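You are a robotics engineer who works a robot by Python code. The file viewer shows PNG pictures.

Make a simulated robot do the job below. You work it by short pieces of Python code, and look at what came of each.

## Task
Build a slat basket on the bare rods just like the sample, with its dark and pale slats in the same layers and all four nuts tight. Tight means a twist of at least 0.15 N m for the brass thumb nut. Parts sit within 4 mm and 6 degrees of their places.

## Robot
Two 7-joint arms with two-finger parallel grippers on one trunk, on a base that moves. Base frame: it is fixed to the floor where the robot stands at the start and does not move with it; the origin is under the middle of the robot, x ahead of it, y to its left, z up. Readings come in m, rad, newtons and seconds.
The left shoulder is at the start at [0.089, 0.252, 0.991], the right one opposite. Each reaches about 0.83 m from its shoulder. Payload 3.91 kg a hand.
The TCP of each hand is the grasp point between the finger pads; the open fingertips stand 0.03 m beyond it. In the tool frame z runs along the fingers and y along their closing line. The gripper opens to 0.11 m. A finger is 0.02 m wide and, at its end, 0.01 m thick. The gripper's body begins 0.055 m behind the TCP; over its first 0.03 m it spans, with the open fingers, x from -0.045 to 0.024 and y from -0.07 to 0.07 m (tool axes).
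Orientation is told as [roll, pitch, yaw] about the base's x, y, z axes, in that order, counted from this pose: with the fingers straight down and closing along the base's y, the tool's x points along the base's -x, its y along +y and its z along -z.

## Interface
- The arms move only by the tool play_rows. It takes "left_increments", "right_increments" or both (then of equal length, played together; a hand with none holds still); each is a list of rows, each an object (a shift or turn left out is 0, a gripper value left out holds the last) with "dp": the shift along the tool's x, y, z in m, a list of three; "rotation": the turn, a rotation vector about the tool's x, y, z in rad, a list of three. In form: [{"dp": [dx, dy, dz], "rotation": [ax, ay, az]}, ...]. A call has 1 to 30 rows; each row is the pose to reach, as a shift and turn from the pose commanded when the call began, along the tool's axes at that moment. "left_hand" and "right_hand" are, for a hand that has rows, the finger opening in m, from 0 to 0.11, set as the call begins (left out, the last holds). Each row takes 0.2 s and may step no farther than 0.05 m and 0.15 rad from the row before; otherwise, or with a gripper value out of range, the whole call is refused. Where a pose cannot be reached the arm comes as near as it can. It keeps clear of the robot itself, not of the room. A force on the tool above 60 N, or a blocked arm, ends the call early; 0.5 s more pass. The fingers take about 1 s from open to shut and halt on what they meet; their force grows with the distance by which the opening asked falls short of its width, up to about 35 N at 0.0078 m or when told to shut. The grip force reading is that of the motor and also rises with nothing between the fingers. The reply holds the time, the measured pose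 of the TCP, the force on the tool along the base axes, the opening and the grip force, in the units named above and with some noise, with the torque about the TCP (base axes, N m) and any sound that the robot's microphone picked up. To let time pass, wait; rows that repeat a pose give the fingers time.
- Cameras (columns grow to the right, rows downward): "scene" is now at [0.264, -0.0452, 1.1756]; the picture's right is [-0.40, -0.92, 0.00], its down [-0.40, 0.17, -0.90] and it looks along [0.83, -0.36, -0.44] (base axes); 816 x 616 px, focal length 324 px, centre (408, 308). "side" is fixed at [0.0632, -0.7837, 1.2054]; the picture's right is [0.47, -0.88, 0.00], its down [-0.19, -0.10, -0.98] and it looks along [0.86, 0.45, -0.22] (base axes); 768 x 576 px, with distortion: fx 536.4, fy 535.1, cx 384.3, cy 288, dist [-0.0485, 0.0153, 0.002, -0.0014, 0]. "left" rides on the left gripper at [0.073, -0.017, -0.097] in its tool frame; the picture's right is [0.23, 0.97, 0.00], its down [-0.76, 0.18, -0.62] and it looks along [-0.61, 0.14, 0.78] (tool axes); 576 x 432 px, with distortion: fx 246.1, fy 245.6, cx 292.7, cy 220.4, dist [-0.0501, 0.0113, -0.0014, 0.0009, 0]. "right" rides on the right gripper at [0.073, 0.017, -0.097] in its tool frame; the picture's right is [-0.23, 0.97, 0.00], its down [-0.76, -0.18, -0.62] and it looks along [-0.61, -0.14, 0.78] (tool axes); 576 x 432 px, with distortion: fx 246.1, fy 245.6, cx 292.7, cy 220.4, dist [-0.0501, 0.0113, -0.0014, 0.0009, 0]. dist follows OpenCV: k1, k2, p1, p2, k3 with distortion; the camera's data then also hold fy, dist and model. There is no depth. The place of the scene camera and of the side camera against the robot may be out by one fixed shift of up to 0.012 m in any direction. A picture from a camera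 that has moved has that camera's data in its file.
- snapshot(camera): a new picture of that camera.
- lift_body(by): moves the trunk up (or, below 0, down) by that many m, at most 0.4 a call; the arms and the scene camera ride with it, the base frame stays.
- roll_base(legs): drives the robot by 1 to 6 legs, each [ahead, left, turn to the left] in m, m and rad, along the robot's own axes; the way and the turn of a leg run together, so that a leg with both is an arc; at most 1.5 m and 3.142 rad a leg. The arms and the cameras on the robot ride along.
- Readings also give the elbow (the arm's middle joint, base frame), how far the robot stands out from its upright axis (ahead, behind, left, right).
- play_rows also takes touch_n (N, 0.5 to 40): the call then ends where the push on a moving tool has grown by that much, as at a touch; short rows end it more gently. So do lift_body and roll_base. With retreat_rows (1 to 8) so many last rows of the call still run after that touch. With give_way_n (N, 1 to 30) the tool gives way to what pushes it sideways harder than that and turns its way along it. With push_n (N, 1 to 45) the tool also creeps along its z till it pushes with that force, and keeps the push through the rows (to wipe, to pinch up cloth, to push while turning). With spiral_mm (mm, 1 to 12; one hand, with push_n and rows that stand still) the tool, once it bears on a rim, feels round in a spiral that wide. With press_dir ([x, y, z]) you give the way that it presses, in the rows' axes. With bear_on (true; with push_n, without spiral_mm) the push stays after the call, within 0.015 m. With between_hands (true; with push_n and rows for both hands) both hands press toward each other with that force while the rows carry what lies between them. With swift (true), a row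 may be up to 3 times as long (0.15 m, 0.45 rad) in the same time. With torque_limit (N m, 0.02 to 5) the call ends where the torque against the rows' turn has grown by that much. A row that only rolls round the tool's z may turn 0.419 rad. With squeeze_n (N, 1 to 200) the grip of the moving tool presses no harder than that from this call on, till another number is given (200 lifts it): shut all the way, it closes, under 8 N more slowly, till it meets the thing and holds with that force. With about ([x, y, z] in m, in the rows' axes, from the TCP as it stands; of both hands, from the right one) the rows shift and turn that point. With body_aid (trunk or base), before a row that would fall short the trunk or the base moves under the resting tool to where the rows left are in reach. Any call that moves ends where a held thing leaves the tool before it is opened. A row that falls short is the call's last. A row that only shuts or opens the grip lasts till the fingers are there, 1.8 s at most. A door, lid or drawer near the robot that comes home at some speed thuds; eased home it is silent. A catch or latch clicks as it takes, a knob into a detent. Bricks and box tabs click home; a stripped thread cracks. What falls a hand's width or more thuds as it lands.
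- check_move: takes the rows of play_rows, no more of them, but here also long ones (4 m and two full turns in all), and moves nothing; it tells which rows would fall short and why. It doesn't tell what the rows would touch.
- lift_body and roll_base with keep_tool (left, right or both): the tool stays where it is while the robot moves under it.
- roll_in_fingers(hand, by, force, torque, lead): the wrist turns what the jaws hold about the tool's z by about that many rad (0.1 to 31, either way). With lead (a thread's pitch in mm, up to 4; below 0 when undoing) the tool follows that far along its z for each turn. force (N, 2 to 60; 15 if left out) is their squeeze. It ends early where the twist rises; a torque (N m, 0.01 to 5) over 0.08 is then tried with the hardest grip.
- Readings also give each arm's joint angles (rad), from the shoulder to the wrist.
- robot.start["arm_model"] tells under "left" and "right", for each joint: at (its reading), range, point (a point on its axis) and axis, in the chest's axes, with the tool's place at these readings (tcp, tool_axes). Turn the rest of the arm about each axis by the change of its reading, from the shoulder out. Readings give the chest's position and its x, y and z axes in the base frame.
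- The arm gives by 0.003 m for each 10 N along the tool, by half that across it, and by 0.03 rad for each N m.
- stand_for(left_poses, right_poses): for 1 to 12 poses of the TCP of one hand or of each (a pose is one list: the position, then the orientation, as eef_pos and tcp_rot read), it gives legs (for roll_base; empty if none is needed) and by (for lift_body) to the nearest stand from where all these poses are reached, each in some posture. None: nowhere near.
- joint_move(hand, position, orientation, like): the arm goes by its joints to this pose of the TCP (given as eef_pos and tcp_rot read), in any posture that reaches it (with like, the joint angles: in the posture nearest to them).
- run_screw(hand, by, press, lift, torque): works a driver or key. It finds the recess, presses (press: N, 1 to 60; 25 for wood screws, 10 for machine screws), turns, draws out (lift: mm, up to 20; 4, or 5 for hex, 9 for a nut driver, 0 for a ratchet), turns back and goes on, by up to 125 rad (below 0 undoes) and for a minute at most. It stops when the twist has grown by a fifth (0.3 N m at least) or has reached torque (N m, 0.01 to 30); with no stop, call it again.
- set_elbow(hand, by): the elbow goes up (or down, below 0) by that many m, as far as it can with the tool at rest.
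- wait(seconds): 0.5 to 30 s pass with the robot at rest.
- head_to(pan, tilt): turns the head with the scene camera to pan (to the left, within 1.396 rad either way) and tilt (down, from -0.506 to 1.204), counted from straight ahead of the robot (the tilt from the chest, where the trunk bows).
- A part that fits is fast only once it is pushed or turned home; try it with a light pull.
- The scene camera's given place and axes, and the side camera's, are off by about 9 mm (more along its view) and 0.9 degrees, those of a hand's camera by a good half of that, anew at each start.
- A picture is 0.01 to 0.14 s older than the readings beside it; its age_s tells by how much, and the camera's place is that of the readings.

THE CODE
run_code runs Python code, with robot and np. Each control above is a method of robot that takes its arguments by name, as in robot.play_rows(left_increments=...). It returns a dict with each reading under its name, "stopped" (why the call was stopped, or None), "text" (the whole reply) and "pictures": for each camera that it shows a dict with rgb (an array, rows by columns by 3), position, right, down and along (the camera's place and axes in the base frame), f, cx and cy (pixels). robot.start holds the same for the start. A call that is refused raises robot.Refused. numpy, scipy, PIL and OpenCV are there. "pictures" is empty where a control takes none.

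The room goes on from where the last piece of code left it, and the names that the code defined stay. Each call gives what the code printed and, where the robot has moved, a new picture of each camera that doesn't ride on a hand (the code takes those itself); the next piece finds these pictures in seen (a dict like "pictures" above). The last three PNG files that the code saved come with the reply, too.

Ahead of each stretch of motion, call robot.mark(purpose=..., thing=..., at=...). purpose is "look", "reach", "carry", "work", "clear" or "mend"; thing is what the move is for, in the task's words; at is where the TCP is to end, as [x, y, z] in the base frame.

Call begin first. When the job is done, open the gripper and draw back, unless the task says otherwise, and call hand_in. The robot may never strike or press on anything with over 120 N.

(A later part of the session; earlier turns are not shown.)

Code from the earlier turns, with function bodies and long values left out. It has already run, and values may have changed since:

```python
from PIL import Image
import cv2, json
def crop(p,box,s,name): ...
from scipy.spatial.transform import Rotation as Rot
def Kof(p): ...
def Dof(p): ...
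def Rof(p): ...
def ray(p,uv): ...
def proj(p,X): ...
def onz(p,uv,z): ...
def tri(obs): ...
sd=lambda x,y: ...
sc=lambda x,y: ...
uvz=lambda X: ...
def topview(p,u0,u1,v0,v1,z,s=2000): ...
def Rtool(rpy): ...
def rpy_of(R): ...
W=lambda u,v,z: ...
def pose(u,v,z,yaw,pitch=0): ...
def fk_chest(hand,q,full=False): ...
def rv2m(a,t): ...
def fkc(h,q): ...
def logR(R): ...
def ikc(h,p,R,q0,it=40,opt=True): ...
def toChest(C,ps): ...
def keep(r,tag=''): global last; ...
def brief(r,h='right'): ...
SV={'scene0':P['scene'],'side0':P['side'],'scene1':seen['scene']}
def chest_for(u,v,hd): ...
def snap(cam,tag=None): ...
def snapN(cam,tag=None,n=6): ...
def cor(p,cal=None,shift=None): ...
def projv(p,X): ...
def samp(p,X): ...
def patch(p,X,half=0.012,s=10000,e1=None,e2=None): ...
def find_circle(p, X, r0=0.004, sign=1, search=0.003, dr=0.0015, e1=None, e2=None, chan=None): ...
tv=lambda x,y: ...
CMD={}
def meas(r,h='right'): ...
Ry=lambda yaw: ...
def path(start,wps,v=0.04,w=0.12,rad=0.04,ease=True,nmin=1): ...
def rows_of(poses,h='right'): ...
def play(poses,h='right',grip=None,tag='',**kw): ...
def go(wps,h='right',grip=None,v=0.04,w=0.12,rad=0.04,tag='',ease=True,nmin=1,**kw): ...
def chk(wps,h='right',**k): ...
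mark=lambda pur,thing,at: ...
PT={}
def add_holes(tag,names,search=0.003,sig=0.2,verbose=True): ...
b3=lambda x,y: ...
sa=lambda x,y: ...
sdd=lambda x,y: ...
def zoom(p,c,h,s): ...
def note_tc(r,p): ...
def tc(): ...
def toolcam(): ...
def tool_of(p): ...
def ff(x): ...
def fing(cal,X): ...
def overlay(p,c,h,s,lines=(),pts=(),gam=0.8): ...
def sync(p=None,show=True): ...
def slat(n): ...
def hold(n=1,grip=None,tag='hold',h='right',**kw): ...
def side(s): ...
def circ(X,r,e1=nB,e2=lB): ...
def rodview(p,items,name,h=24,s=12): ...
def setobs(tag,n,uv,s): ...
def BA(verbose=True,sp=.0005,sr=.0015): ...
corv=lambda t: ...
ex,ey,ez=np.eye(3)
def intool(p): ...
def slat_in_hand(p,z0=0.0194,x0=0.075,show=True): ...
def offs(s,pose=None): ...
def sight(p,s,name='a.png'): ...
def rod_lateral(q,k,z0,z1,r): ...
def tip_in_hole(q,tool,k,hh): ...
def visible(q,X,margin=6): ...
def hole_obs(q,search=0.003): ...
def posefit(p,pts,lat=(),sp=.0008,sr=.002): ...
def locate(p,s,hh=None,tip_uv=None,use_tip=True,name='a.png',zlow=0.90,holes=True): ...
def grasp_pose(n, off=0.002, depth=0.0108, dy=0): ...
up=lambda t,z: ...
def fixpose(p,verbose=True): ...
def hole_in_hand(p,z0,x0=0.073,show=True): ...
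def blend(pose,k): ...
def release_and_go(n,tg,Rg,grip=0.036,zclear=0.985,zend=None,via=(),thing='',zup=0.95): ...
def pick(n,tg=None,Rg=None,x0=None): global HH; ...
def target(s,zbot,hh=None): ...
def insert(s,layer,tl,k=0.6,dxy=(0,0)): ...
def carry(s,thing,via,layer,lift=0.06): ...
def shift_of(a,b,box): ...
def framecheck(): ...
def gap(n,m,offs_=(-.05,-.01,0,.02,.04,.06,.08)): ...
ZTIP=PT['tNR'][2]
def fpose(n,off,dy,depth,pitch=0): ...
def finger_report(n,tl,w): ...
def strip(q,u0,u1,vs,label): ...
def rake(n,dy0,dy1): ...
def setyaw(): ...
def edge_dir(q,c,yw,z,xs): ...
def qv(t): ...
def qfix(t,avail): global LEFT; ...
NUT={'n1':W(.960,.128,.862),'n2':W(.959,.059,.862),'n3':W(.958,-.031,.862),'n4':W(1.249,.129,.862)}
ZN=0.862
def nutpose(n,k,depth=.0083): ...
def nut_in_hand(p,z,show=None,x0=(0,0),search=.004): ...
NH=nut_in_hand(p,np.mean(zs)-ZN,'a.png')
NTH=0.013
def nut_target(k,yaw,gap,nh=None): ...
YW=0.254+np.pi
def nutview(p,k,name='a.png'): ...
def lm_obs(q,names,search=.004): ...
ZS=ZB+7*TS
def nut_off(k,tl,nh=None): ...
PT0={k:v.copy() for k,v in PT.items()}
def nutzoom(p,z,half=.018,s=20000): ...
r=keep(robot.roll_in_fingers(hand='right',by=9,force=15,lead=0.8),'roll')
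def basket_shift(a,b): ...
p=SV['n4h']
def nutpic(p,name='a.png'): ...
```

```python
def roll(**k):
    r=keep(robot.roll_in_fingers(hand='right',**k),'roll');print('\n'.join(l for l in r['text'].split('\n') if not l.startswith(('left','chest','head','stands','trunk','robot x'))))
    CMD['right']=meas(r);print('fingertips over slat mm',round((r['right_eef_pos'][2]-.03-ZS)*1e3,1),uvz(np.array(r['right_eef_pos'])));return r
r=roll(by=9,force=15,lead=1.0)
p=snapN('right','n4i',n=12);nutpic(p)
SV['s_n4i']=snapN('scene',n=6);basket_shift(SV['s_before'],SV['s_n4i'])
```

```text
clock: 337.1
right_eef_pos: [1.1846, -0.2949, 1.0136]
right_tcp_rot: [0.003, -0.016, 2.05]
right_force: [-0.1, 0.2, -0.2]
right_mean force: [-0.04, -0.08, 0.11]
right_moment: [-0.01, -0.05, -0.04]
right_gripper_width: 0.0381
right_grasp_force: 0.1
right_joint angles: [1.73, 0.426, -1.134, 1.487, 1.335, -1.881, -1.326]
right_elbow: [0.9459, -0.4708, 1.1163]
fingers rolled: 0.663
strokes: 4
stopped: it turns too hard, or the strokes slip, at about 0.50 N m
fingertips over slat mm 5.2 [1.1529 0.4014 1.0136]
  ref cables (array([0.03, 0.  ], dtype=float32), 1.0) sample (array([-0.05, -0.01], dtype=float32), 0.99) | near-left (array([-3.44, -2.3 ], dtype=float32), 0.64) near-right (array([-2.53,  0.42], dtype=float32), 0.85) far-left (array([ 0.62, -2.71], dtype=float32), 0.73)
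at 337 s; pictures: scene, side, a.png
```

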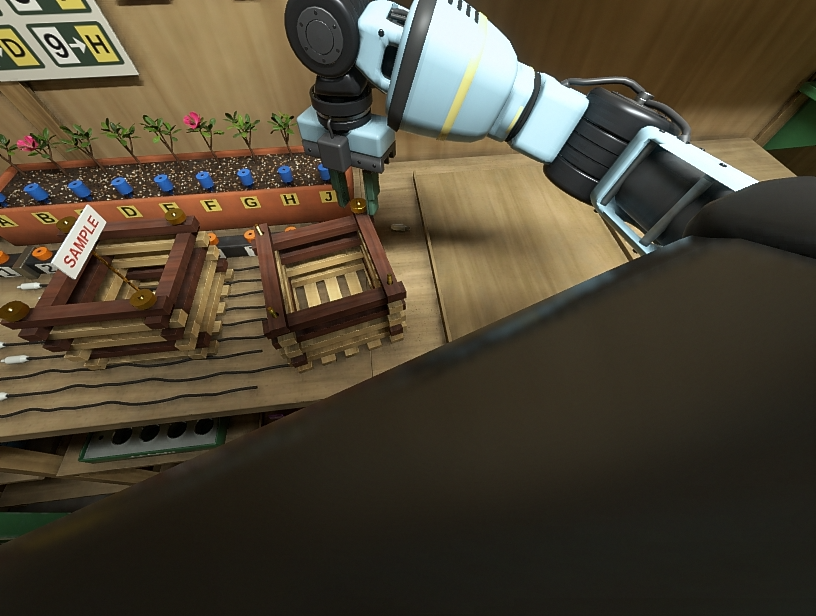

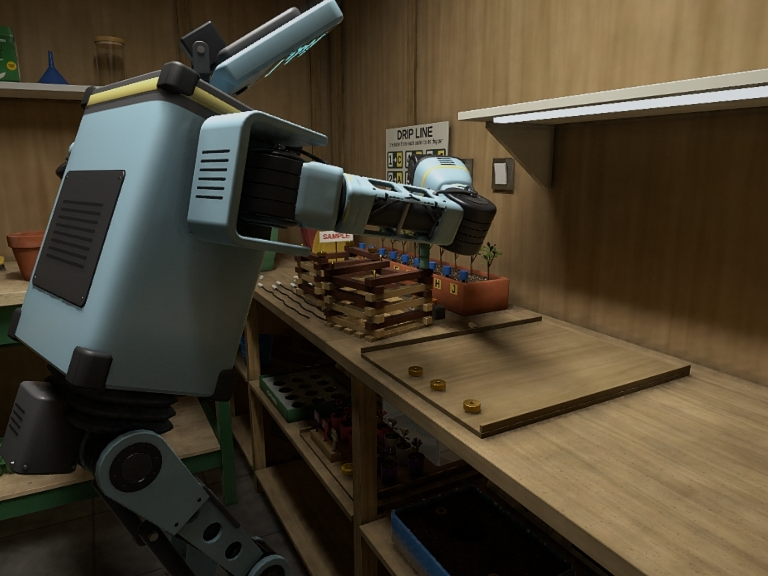

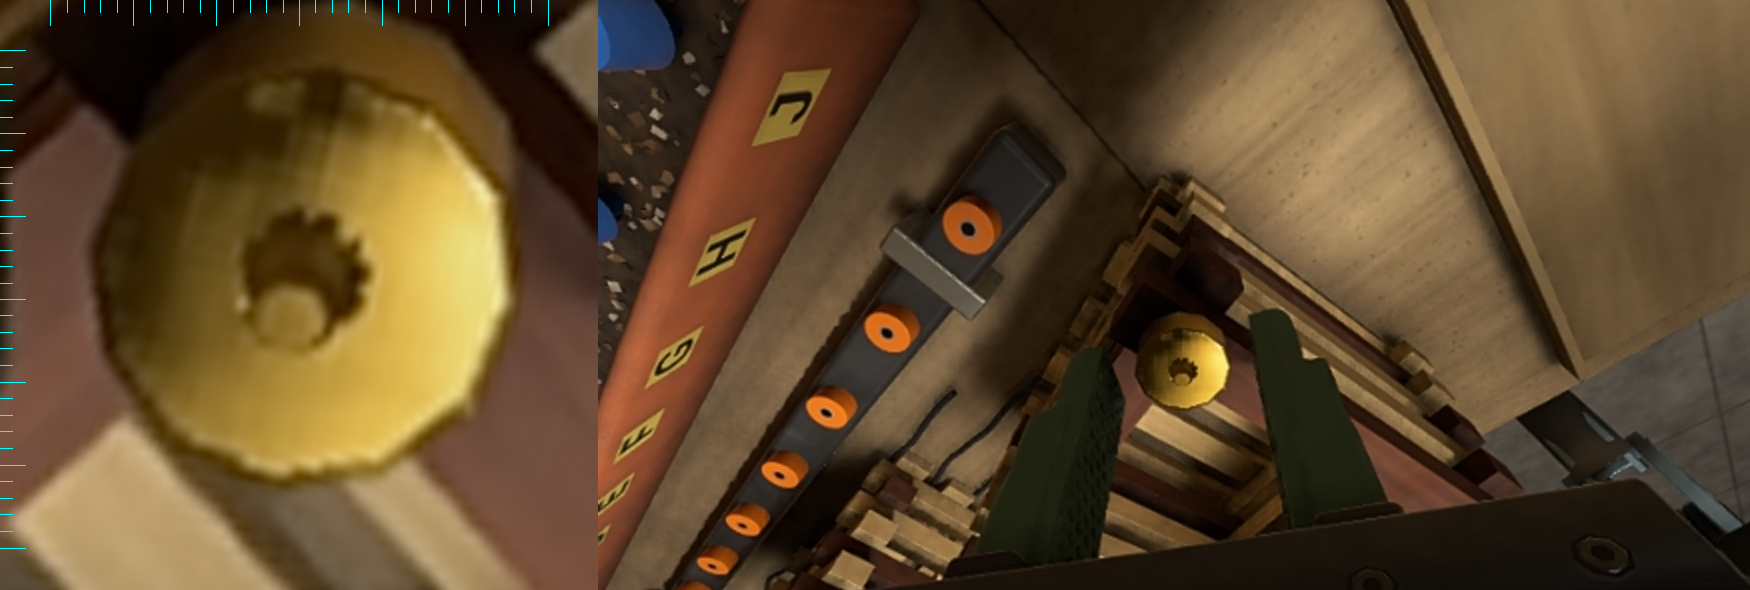

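```python
print('shelf corner',uvz(tri([(cor(SV['scene0']),(366,83)),(corv('side0'),(458,112))])[0]))
mark('clear','brass thumb nut on the far right rod',CMD['right'][0]+[0,0,.06])
r=keep(robot.lift_body(by=0.06));brief(r);print(r['chest position'],r['chest axes'],r['trunk travel left (down, up)'],r['head pan, tilt'])
CMD['right']=meas(r);CMD['left']=meas(r,'left')
p=snapN('right','c1',n=10);SV['s_c1']=snapN('scene',n=8)
crop(p,(0,0,576,300),2.6,'a.png');crop(SV['s_c1'],(250,200,450,400),6,'b.png')
```

```text
shelf corner [1.2319 0.3901 1.3278]
t 338.5 stop: None | uvz [1.1532 0.4031 1.0698] rot [ 0.013 -0.016  2.047] F [0.8, 0.3, 1.0] M [-0.01, -0.02, 0.01] w 0.0381 0.0 q [1.468, 0.316, -0.991, 1.302, 1.157, -1.939, -1.477]
[0.6881, -0.0234, 1.2479] [[0.9478, -0.2487, -0.1996], [0.2538, 0.9672, -0.0001], [0.1931, -0.0506, 0.9799]] [-0.497, 0.017] [-0.452, 1.0]
at 338 s; pictures: scene, side, a.png, b.png
```

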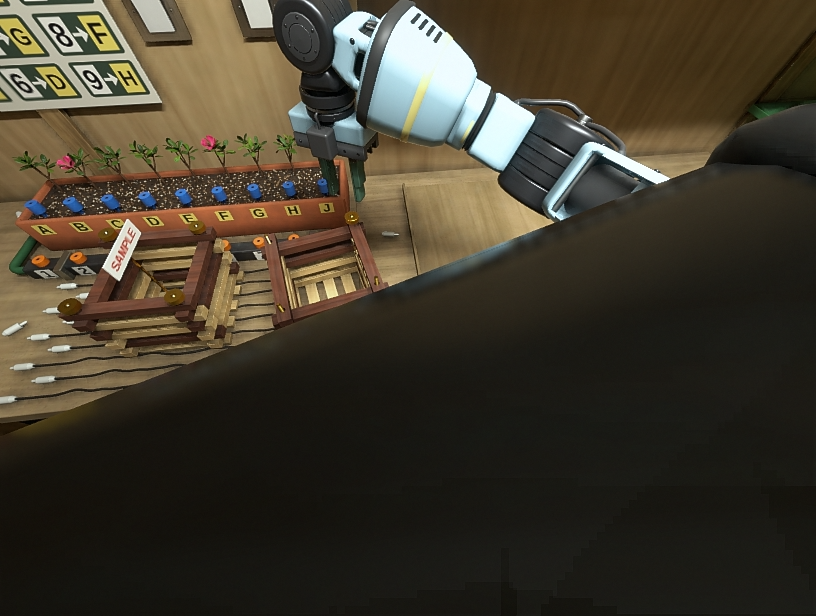

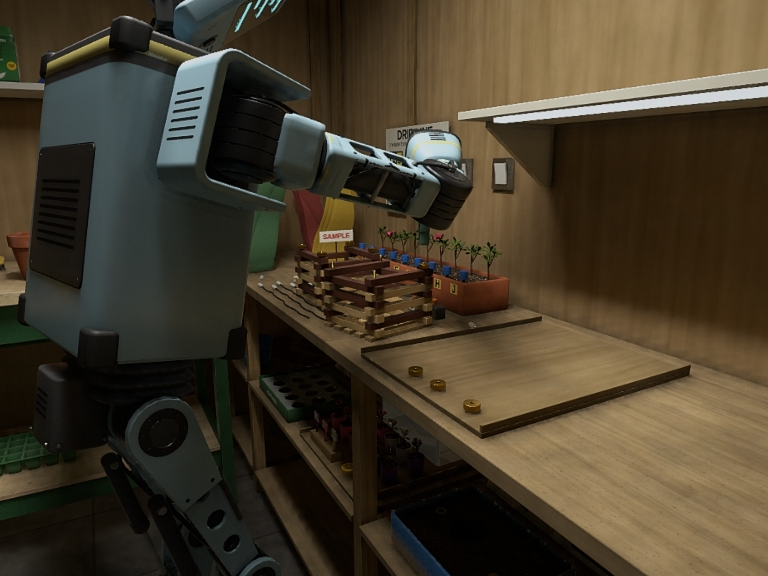

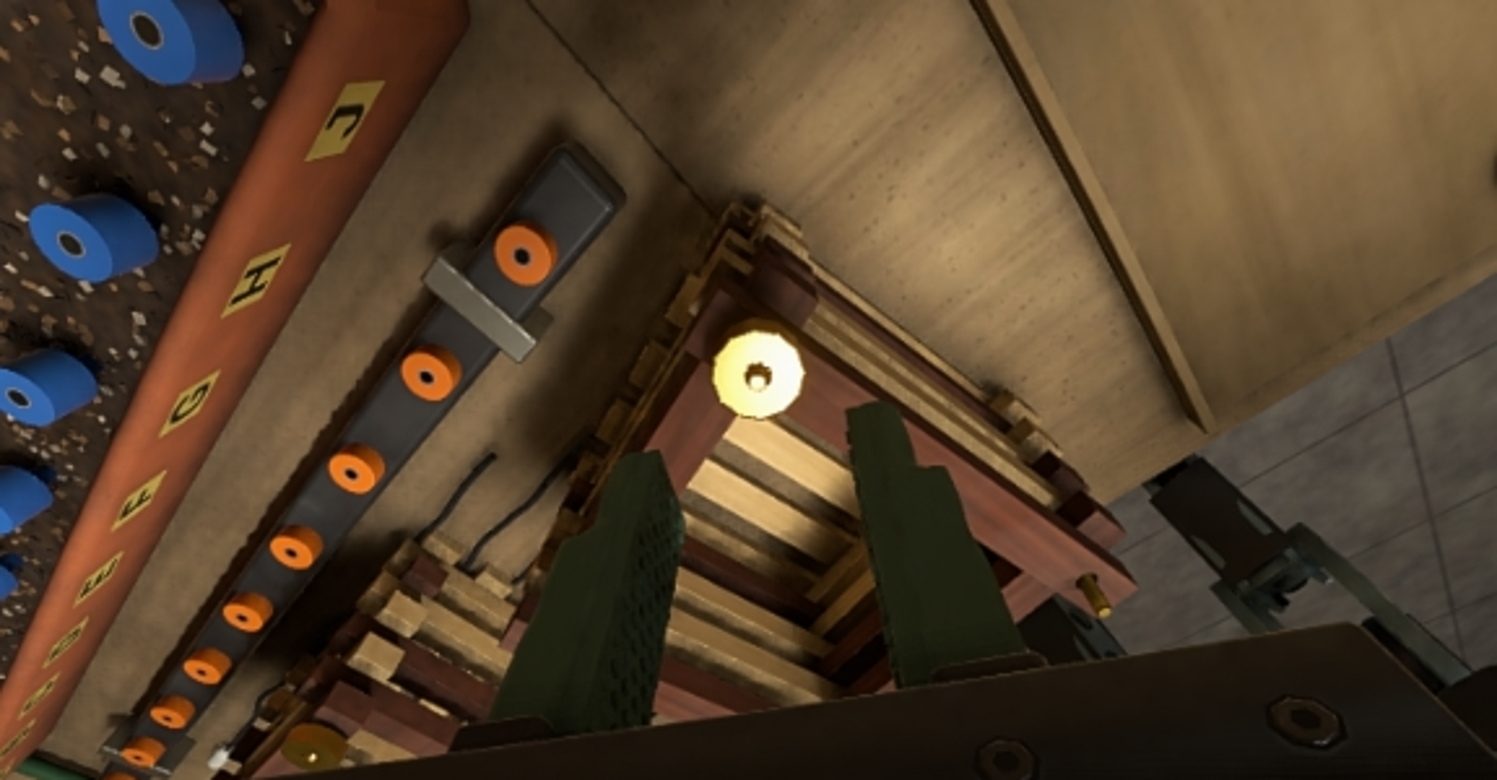

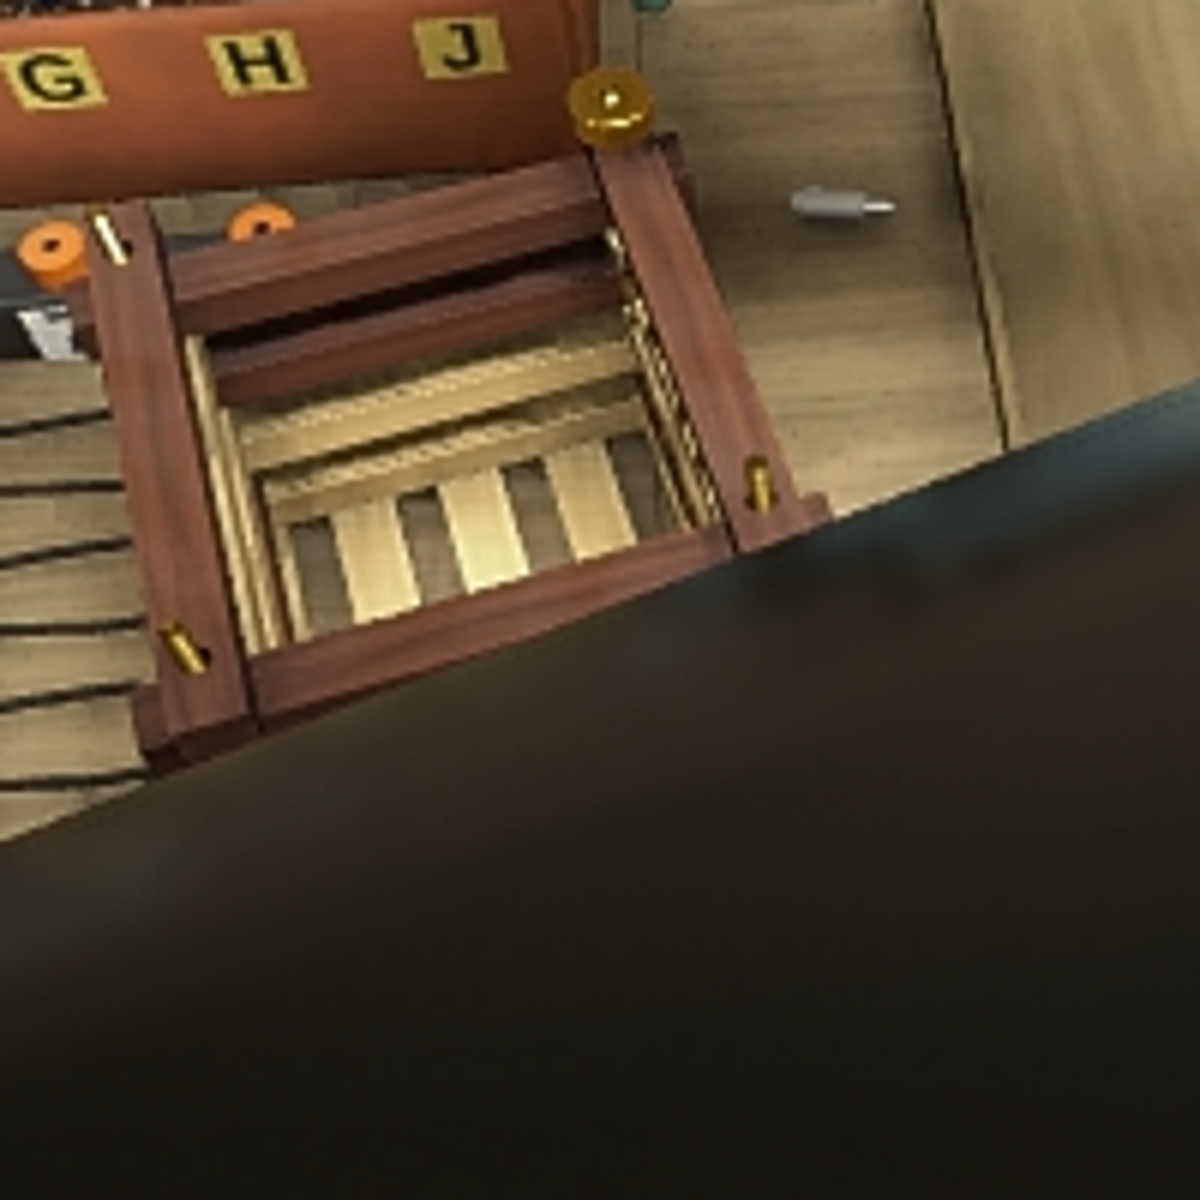

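```python
p=SV['c1'];q2,tl,sol=posefit(p,lm_obs(cor(p),['z9','z8','z7','z6'],.005),sp=.002)
fr=onz(q2,(758/2.6-.3,380/2.6-.3),ZTIP);nr=onz(q2,(1103/2.6-.3,612/2.6-.3),ZTIP);print(uvz(fr),uvz(nr),np.linalg.norm(fr-nr))
qs2=cor(SV['s_c1']);sp_={'FR':(610,96),'FL':(101,216),'NL':(170,628),'NR':(758,462)}
for k,xy in sp_.items():print(k,uvz(onz(qs2,(250+xy[0]/6-.42,200+xy[1]/6-.42),ZTIP)),uvz(PT0['t'+k]))
def set_frame(k1,X1,k2,X2):
    a0,b0=PT0['t'+k1],PT0['t'+k2];an=np.arctan2(*(X2-X1)[[1,0]])-np.arctan2(*(b0-a0)[[1,0]]);Rz=Rot.from_euler('z',an).as_matrix()
    for k in('NR','NL','FR','FL'):
        for e in'tb':PT[e+k]=up(X1+Rz@(PT0['t'+k]-a0),PT0[e+k][2])
    print('frame turned',round(np.degrees(an),2),{k:uvz(PT['t'+k])[:2] for k in('NR','NL','FR','FL')})
set_frame('FR',fr,'NR',nr)
CMD['right']=(tl[0]*.5+CMD['right'][0]*.5,CMD['right'][1])
tg,Rg=nutpose('n1',3)
wp=[(W(1.10,0.27,1.055),Ry(2.3),.05),(W(1.0,.15,.95),Rg,.05),(up(tg,.915),Rg,.015),(tg,Rg)]
poses=path(CMD['right'],wp,w=.14);print(len(poses),robot.check_move(right_increments=rows_of(poses))['text'])
```

```text
z9 [0.3 1.2 0. ] 2.96 0.04
    z8 [0.1 2.  0. ] 2.77 0.06
    z7 [1.2 2.6 0. ] 2.68 0.03
    z6 [1.6 3.2 0. ] 2.66 0.04
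[1.1528 0.402  0.9943] [1.0066 0.3692 0.9943] 0.1498533477995369
FR [1.1493 0.4022 0.9943] [1.1528 0.4039 0.9943]
FL [1.1185 0.5471 0.9943] [1.115  0.5491 0.9943]
NL [0.9739 0.5163 0.9943] [0.9699 0.5114 0.9943]
NR [1.0065 0.3694 0.9943] [1.0076 0.3662 0.9943]
frame turned -1.91 {'NR': array([1.0064, 0.3692]), 'NL': array([0.9736, 0.5155]), 'FR': array([1.1528, 0.402 ]), 'FL': array([1.1199, 0.5484])}
12 every row is in reach
at 338 s; pictures: scene, side
```

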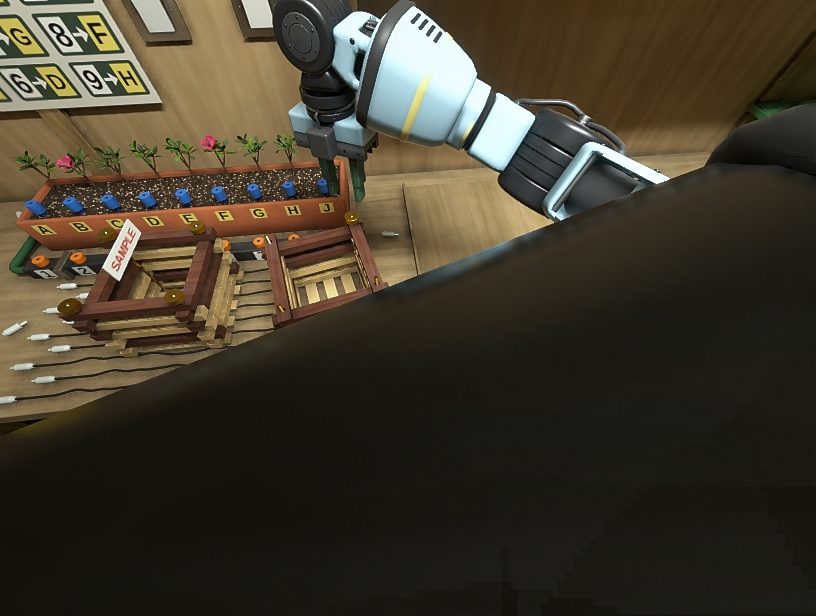

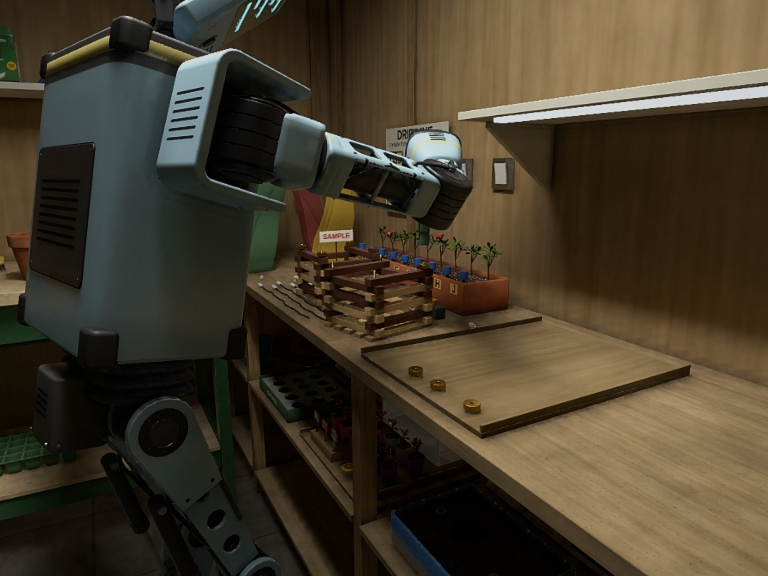

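```python
def fetch_nut(n,k,via):
    tg,Rg=nutpose(n,k)
    wp=list(via(tg,Rg))+[(up(tg,.915),Rg,.015),(tg,Rg)]
    poses=path(CMD['right'],wp,w=.14);c=robot.check_move(right_increments=rows_of(poses))['text']
    if 'every row' not in c:print(c);return None
    mark('reach','brass thumb nut',tg)
    r=play(poses,grip=0.040,tag='to '+n);print(r['right_joint angles'],uvz(np.array(r['right_elbow'])))
    p=snapN('right',n+'a');zs=[r['right_eef_pos'][2],tool_of(p)[0][2],tg[2]];print(zs)
    return nut_in_hand(p,np.mean(zs)-ZN,'a.png',search=.005),np.mean(zs)-tg[2]
res=fetch_nut('n1',4,lambda tg,Rg:[(W(1.10,0.27,1.055),Ry(2.5),.05),(W(1.0,.15,.95),Rg,.05)])
```

```text
[to n1] t=341.3 stop=None uvz=[0.9614 0.1318 0.8826] err=[ 1.9  1.1 -1.1] rerr=[  8. -10.   4.] F=[0.0, 0.0, -0.3] M=[-0.01, 0.01, -0.05] w=0.0401 g=0.0 
[0.951, 1.311, -1.309, 2.276, 1.065, -1.295, -1.031] [ 0.8683 -0.1465  1.1668]
[0.8826, np.float64(0.8826985056954865), np.float64(0.8837)]
  nut hole in tool mm [-4.71 -0.98 21.  ] r 3.92 0.41
at 341 s; pictures: scene, side, a.png
```

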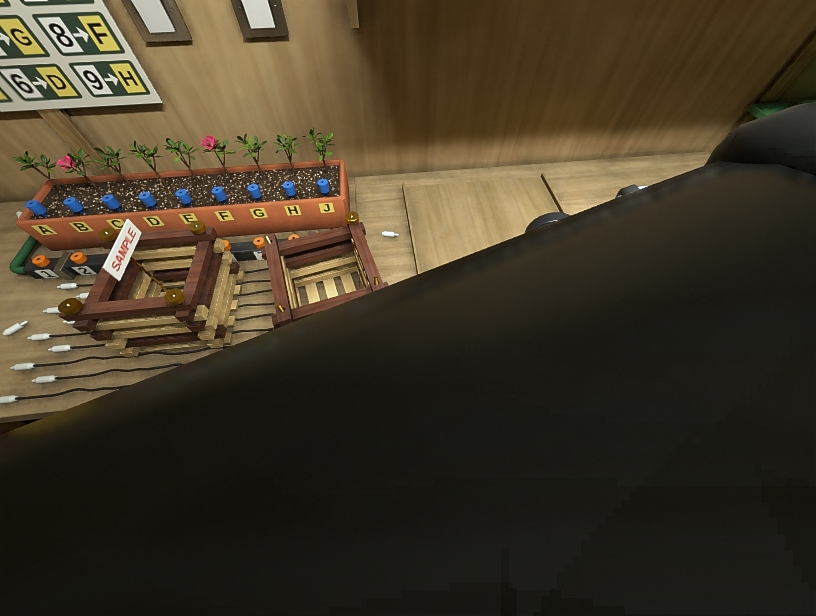

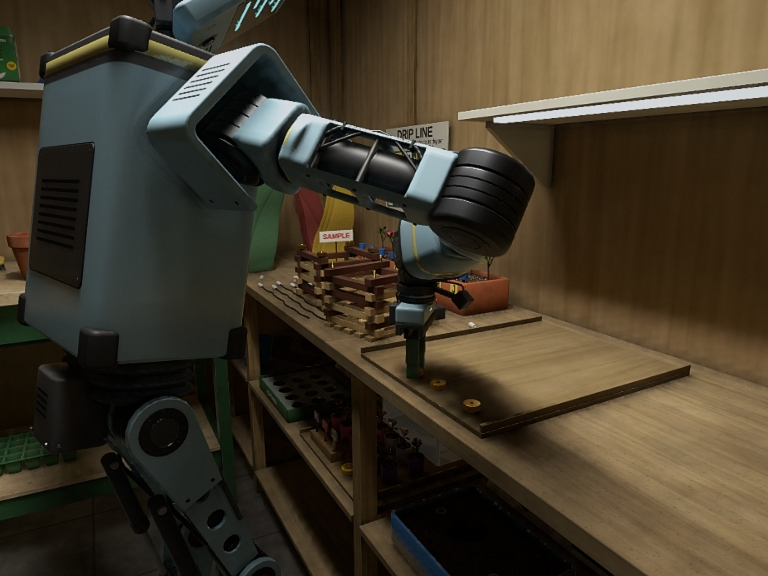

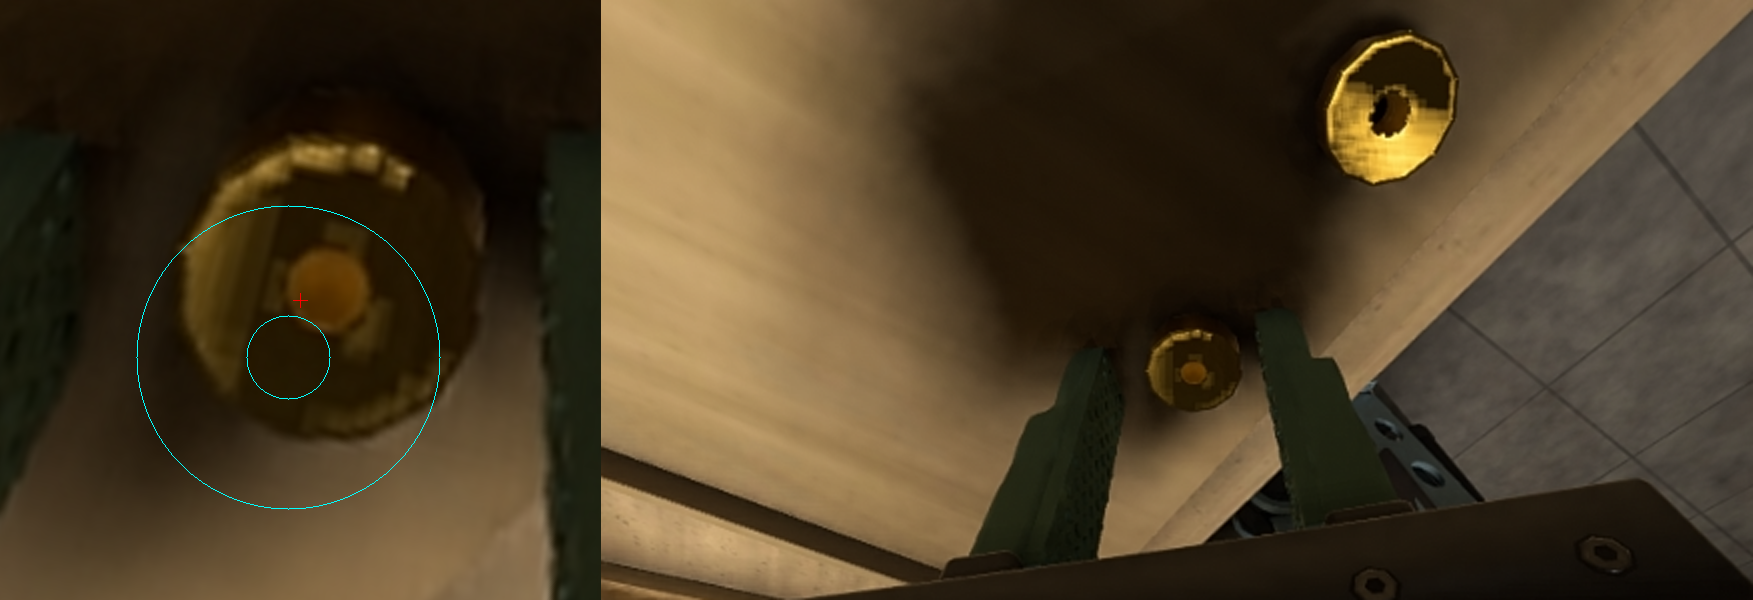

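```python
import inspect
print(NH,NTH,YW,NUT,PT)
print(CMD['right'])
print(meas(last))
```

```text
[-0.      0.      0.0219] 0.013 3.395592653589793 {'n1': array([ 0.8746, -0.4156,  0.862 ]), 'n2': array([ 0.8358, -0.4739,  0.862 ]), 'n3': array([ 0.7852, -0.5492,  0.862 ]), 'n4': array([ 1.1176, -0.5754,  0.862 ])} {'A1': array([ 1.0731, -0.4063,  0.8649]), 'B0': array([ 0.9663, -0.3758,  0.8649]), 'C0': array([ 0.9309, -0.4364,  0.8649]), 'C1': array([ 1.0556, -0.5198,  0.8649]), 'D0': array([ 0.8175, -0.6125,  0.8649]), 'D1': array([ 0.8996, -0.4869,  0.8649]), 'E0': array([ 0.8704, -0.6306,  0.8649]), 'E1': array([ 0.9365, -0.496 ,  0.8649]), 'F0': array([ 0.9095, -0.6563,  0.8649]), 'F1': array([ 0.9928, -0.5315,  0.8649]), 'J0': array([ 1.074 , -0.5912,  0.8649]), 'K0': array([ 1.0157, -0.5917,  0.8649]), 'K1': array([ 1.1402, -0.6754,  0.8649]), 'L0': array([ 0.991 , -0.6203,  0.8649]), 'L1': array([ 1.1046, -0.7183,  0.8649]), 'M0': array([ 0.9811, -0.6948,  0.8649]), 'M1': array([ 1.1098, -0.7719,  0.8649]), 'N0': array([ 0.9644, -0.7186,  0.8649]), 'N1': array([ 1.0891, -0.8019,  0.8649]), 'B1': array([ 1.08  , -0.4736,  0.8649]), 'G0': array([ 1.1678, -0.447 ,  0.8649]), 'G1': array([ 1.2924, -0.5305,  0.8649]), 'H0': array([ 1.1608, -0.4753,  0.8649]), 'H1': array([ 1.2814, -0.5644,  0.8649]), 'I0': array([ 1.1286, -0.5097,  0.8649]), 'I1': array([ 1.2533, -0.5931,  0.8649]), 'J1': array([ 1.1986, -0.6747,  0.8649]), 'bNL': array([ 1.097 , -0.1013,  0.8664]), 'bNR': array([ 1.0444, -0.2417,  0.8664]), 'bFL': array([ 1.2374, -0.1538,  0.8664]), 'bFR': array([ 1.1849, -0.2943,  0.8664]), 'tNL': array([ 1.097 , -0.1013,  0.9943]), 'tNR': array([ 1.0444, -0.2417,  0.9943]), 'tFL': array([ 1.2374, -0.1538,  0.9943]), 'tFR': array([ 1.1849, -0.2943,  0.9943]), 'A0':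 array([ 0.9589, -0.3091,  0.8649])}
(array([ 0.8746, -0.4156,  0.8837]), array([[ 0.2049, -0.9788,  0.    ],
       [-0.9788, -0.2049,  0.    ],
       [ 0.    ,  0.    , -1.    ]]))
(array([ 0.8768, -0.4157,  0.8826]), array([[ 0.2087, -0.9779,  0.0095],
       [-0.978 , -0.2086,  0.0082],
       [-0.006 , -0.011 , -0.9999]]))
at 341 s; pictures: none, as the robot has not moved
```

```python
p=snapN('right','n1b')
Image.fromarray(p['rgb']).resize((1152,864),Image.BICUBIC).save('a.png')
```

```text
at 341 s; pictures: a.png
```

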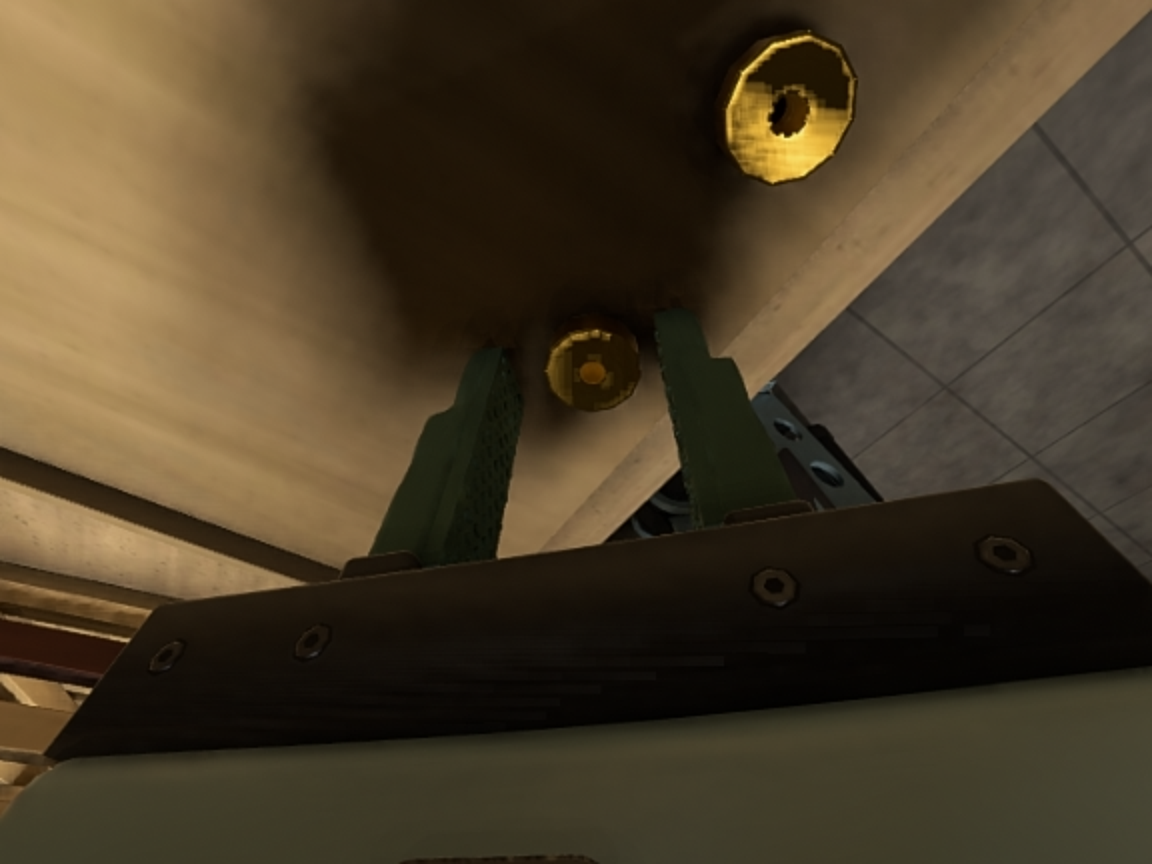

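```python
q=intool(p)
z=0.021
for r0 in(.003,.0035):
    X,rad,ql=find_circle(q,np.array([.001,.0023,z]),r0=r0,sign=-1,search=0,dr=.0012,e1=ex,e2=ey,chan=lambda im:im[...,0]);print(X*1e3,rad,ql)
X,rad,ql=find_circle(q,np.array([.001,.0023,z]),r0=.0126,sign=-1,search=0,dr=.002,e1=ex,e2=ey,chan=lambda im:im[...,0]);print(X*1e3,rad,ql)
Image.fromarray(nutzoom(p,z)).save('a.png')
tl=tool_of(p);print(uvz(tl[0]),Rot.from_matrix(tl[1]@CMD['right'][1].T).as_rotvec()*1e3, uvz(CMD['right'][0]))
```

```text
[ 0.8453  2.2459 21.    ] 3.409971367063269 0.07602137741278114
[ 0.8481  2.249  21.    ] 3.41168392829996 0.07791286436524492
[ 1.2847  2.4789 21.    ] 12.109286636383345 0.27261234283108493
[0.9588 0.1339 0.8827] [ 8.1619 -7.0535  4.5712] [0.9595 0.1307 0.8837]
at 341 s; pictures: a.png
```

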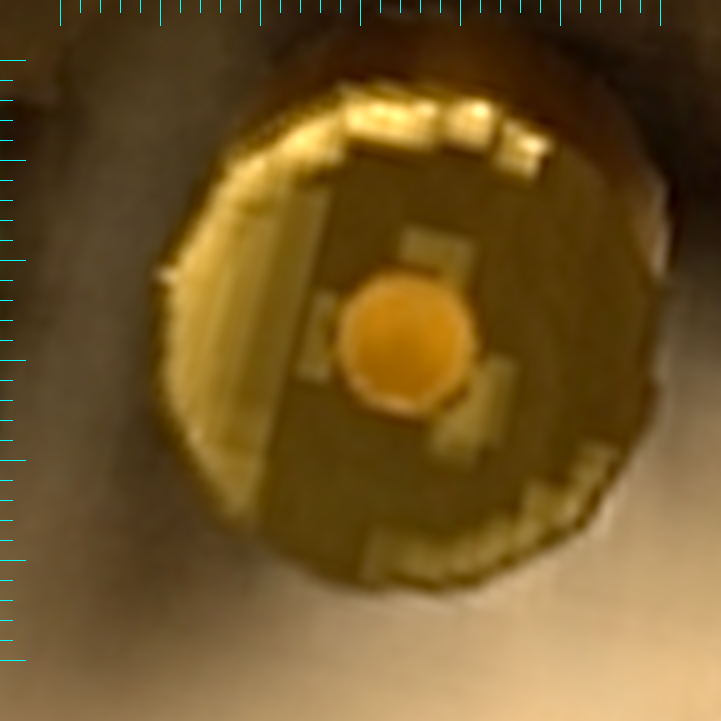

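```python
m=meas(last);c=CMD['right']
Rc=Rot.from_rotvec(0.7*Rot.from_matrix(m[1]@c[1].T).as_rotvec()).as_matrix()@c[1]
CMD['right']=(c[0],Rc)
Rg=c[1]
tg=c[0]+Rg@np.array([.0008,.0019,0])+np.array([0,0,.0006])
mark('reach','brass thumb nut',tg)
r=go([(tg,Rg)],grip=0.032,nmin=2,tag='centre n1')
p=snapN('right','n1c');q=intool(p)
zs=[r['right_eef_pos'][2],tool_of(p)[0][2]];print(zs);z=np.mean(zs)-ZN
X,rad,ql=find_circle(q,np.array([0,0,z]),r0=.0034,sign=-1,search=.002,dr=.0012,e1=ex,e2=ey,chan=lambda im:im[...,0]);print(X*1e3,rad,ql)
nutpic(p)
```

```text
[centre n1] t=341.9 stop=None uvz=[0.9624 0.1304 0.8851] err=[3.7 1.6 0.8] rerr=[ 1. -5.  4.] F=[0.0, -0.2, -0.8] M=[0.0, 0.03, -0.01] w=0.0323 g=0.1 
[0.8851, np.float64(0.8856214586862)]
[-1.0755 -0.2597 23.3607] 3.4201510834616657 0.09341131915897605
at 342 s; pictures: scene, side, a.png
```

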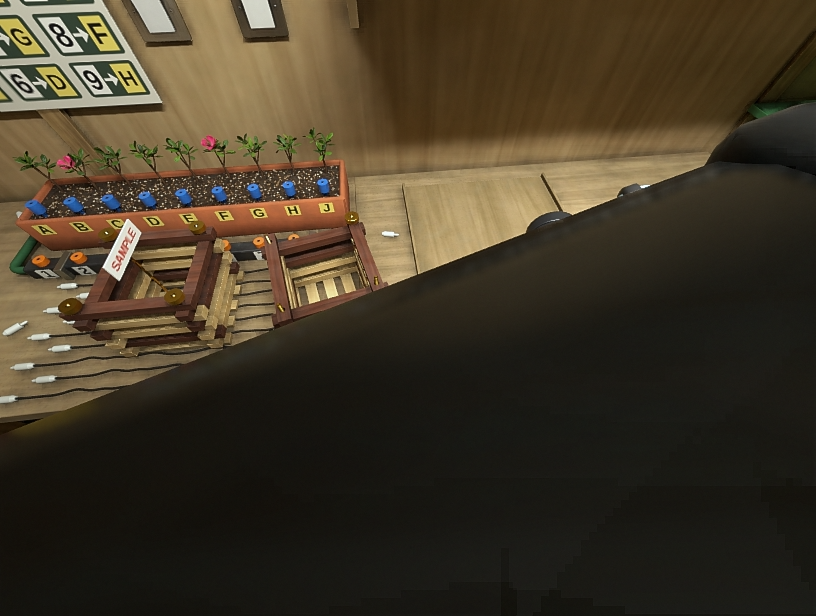

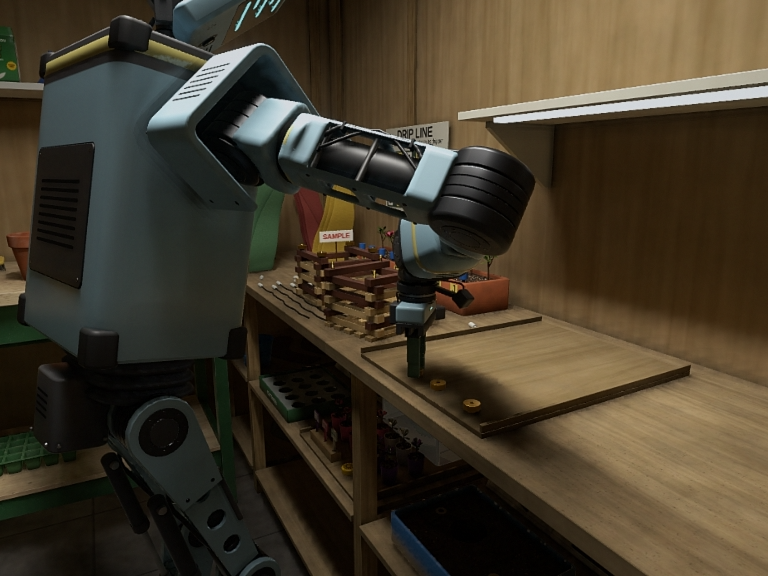

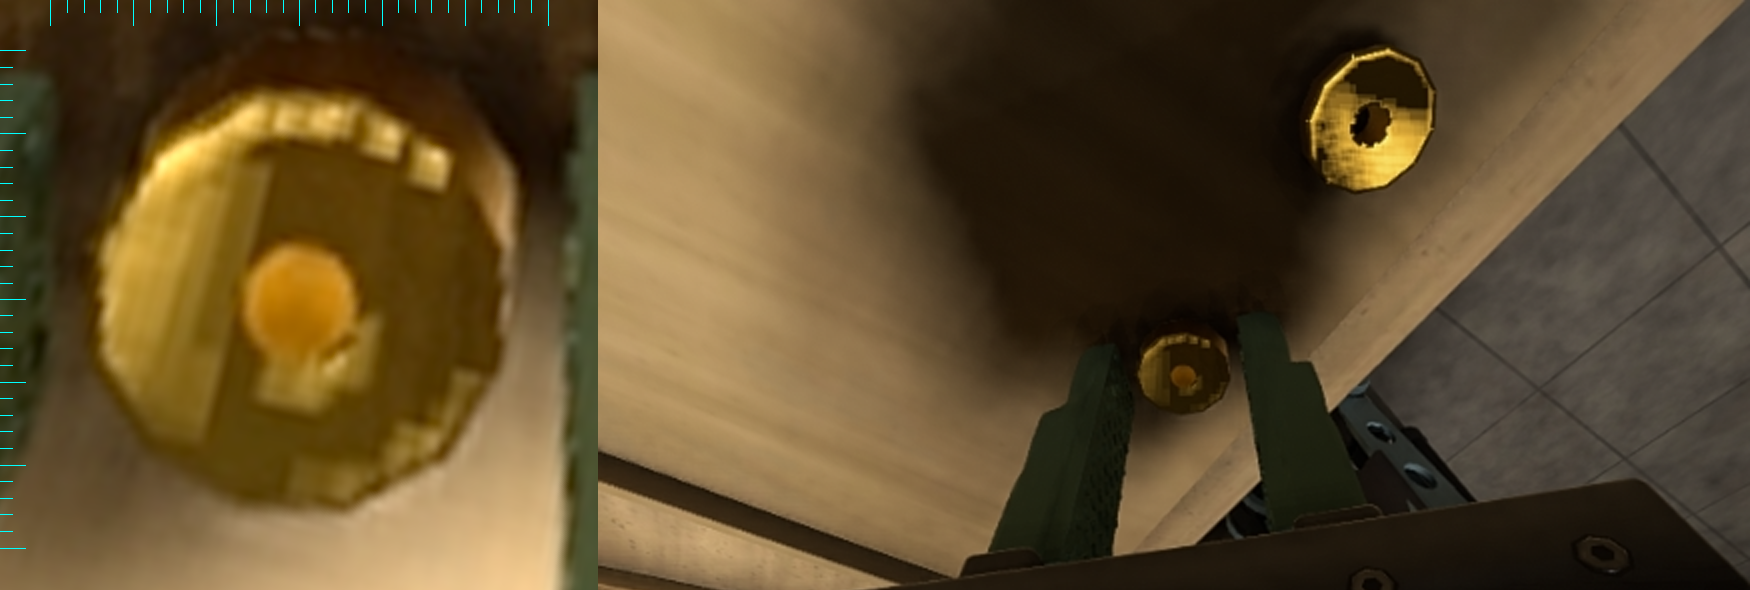

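```python
def two(p,z,px2):
    q=intool(p)
    X1,r1,_=find_circle(q,onz(q,np.array(px2[0],float),z),r0=.0034,sign=-1,search=0,dr=.0012,e1=ex,e2=ey,chan=lambda im:im[...,0])
    X2,r2,ql=find_circle(q,onz(q,np.array(px2[1],float),z),r0=.0126,sign=-1,search=0,dr=.002,e1=ex,e2=ey,chan=lambda im:im[...,0])
    print(z,X1*1e3,r1,X2*1e3,r2,ql,np.linalg.norm(X2-X1)*1e3)
two(SV['n1b'],.021,[(296,186),(395,53)])
two(SV['n1c'],.0233,[(292.5,188),(386.5,60)])
print(np.linalg.norm(NUT['n1']-NUT['n2']))
print([k for k in SV if k.startswith('n')])
```

```text
0.021 [ 0.8476  2.2489 21.    ] 3.4120578893575635 [49.6119 52.8355 21.    ] 12.175918950322249 0.10446979631341513 70.26352778115397
0.0233 [-1.0567 -0.2487 23.3   ] 3.427902482845621 [48.0082 50.3417 23.3   ] 12.152712777104936 0.12246343559396955 70.4751631162975
0.07004744754616363
['n4a', 'n4b', 'n4c', 'n4d', 'n4e', 'n4f', 'n4g', 'n4h', 'n4i', 'n1a', 'n1b', 'n1c']
at 342 s; pictures: none, as the robot has not moved
```

```python
r=hold(1,grip=0.0,tag='grip n1')
p=snapN('right','n1d');q=intool(p)
zs=[r['right_eef_pos'][2],tool_of(p)[0][2]];print(zs);z=np.mean(zs)-ZN
for zz in (z,.0226):
    X,rad,ql=find_circle(q,np.array([0,0,zz]),r0=.0034,sign=-1,search=.002,dr=.0012,e1=ex,e2=ey,chan=lambda im:im[...,0]);print(X*1e3,rad,ql)
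nutpic(p)
print(uvz(meas(r)[0]),uvz(tool_of(p)[0]),uvz(CMD['right'][0]))
```

```text
[grip n1] t=342.5 stop=None uvz=[0.9624 0.1304 0.8849] err=[3.7 1.6 0.6] rerr=[ 1. -3. -3.] F=[-0.2, 0.5, 0.5] M=[-0.01, -0.01, 0.0] w=0.0249 g=34.6 
[0.8849, np.float64(0.8849326005715704)]
[-0.9244 -0.0053 22.9163] 3.482069133191191 0.07527954130340087
[-0.7445  0.0435 22.6   ] 3.474374746442327 0.0761921506325185
[0.9624 0.1304 0.8849] [0.96   0.1297 0.8849] [0.9587 0.1288 0.8843]
at 343 s; pictures: scene, side, a.png
```

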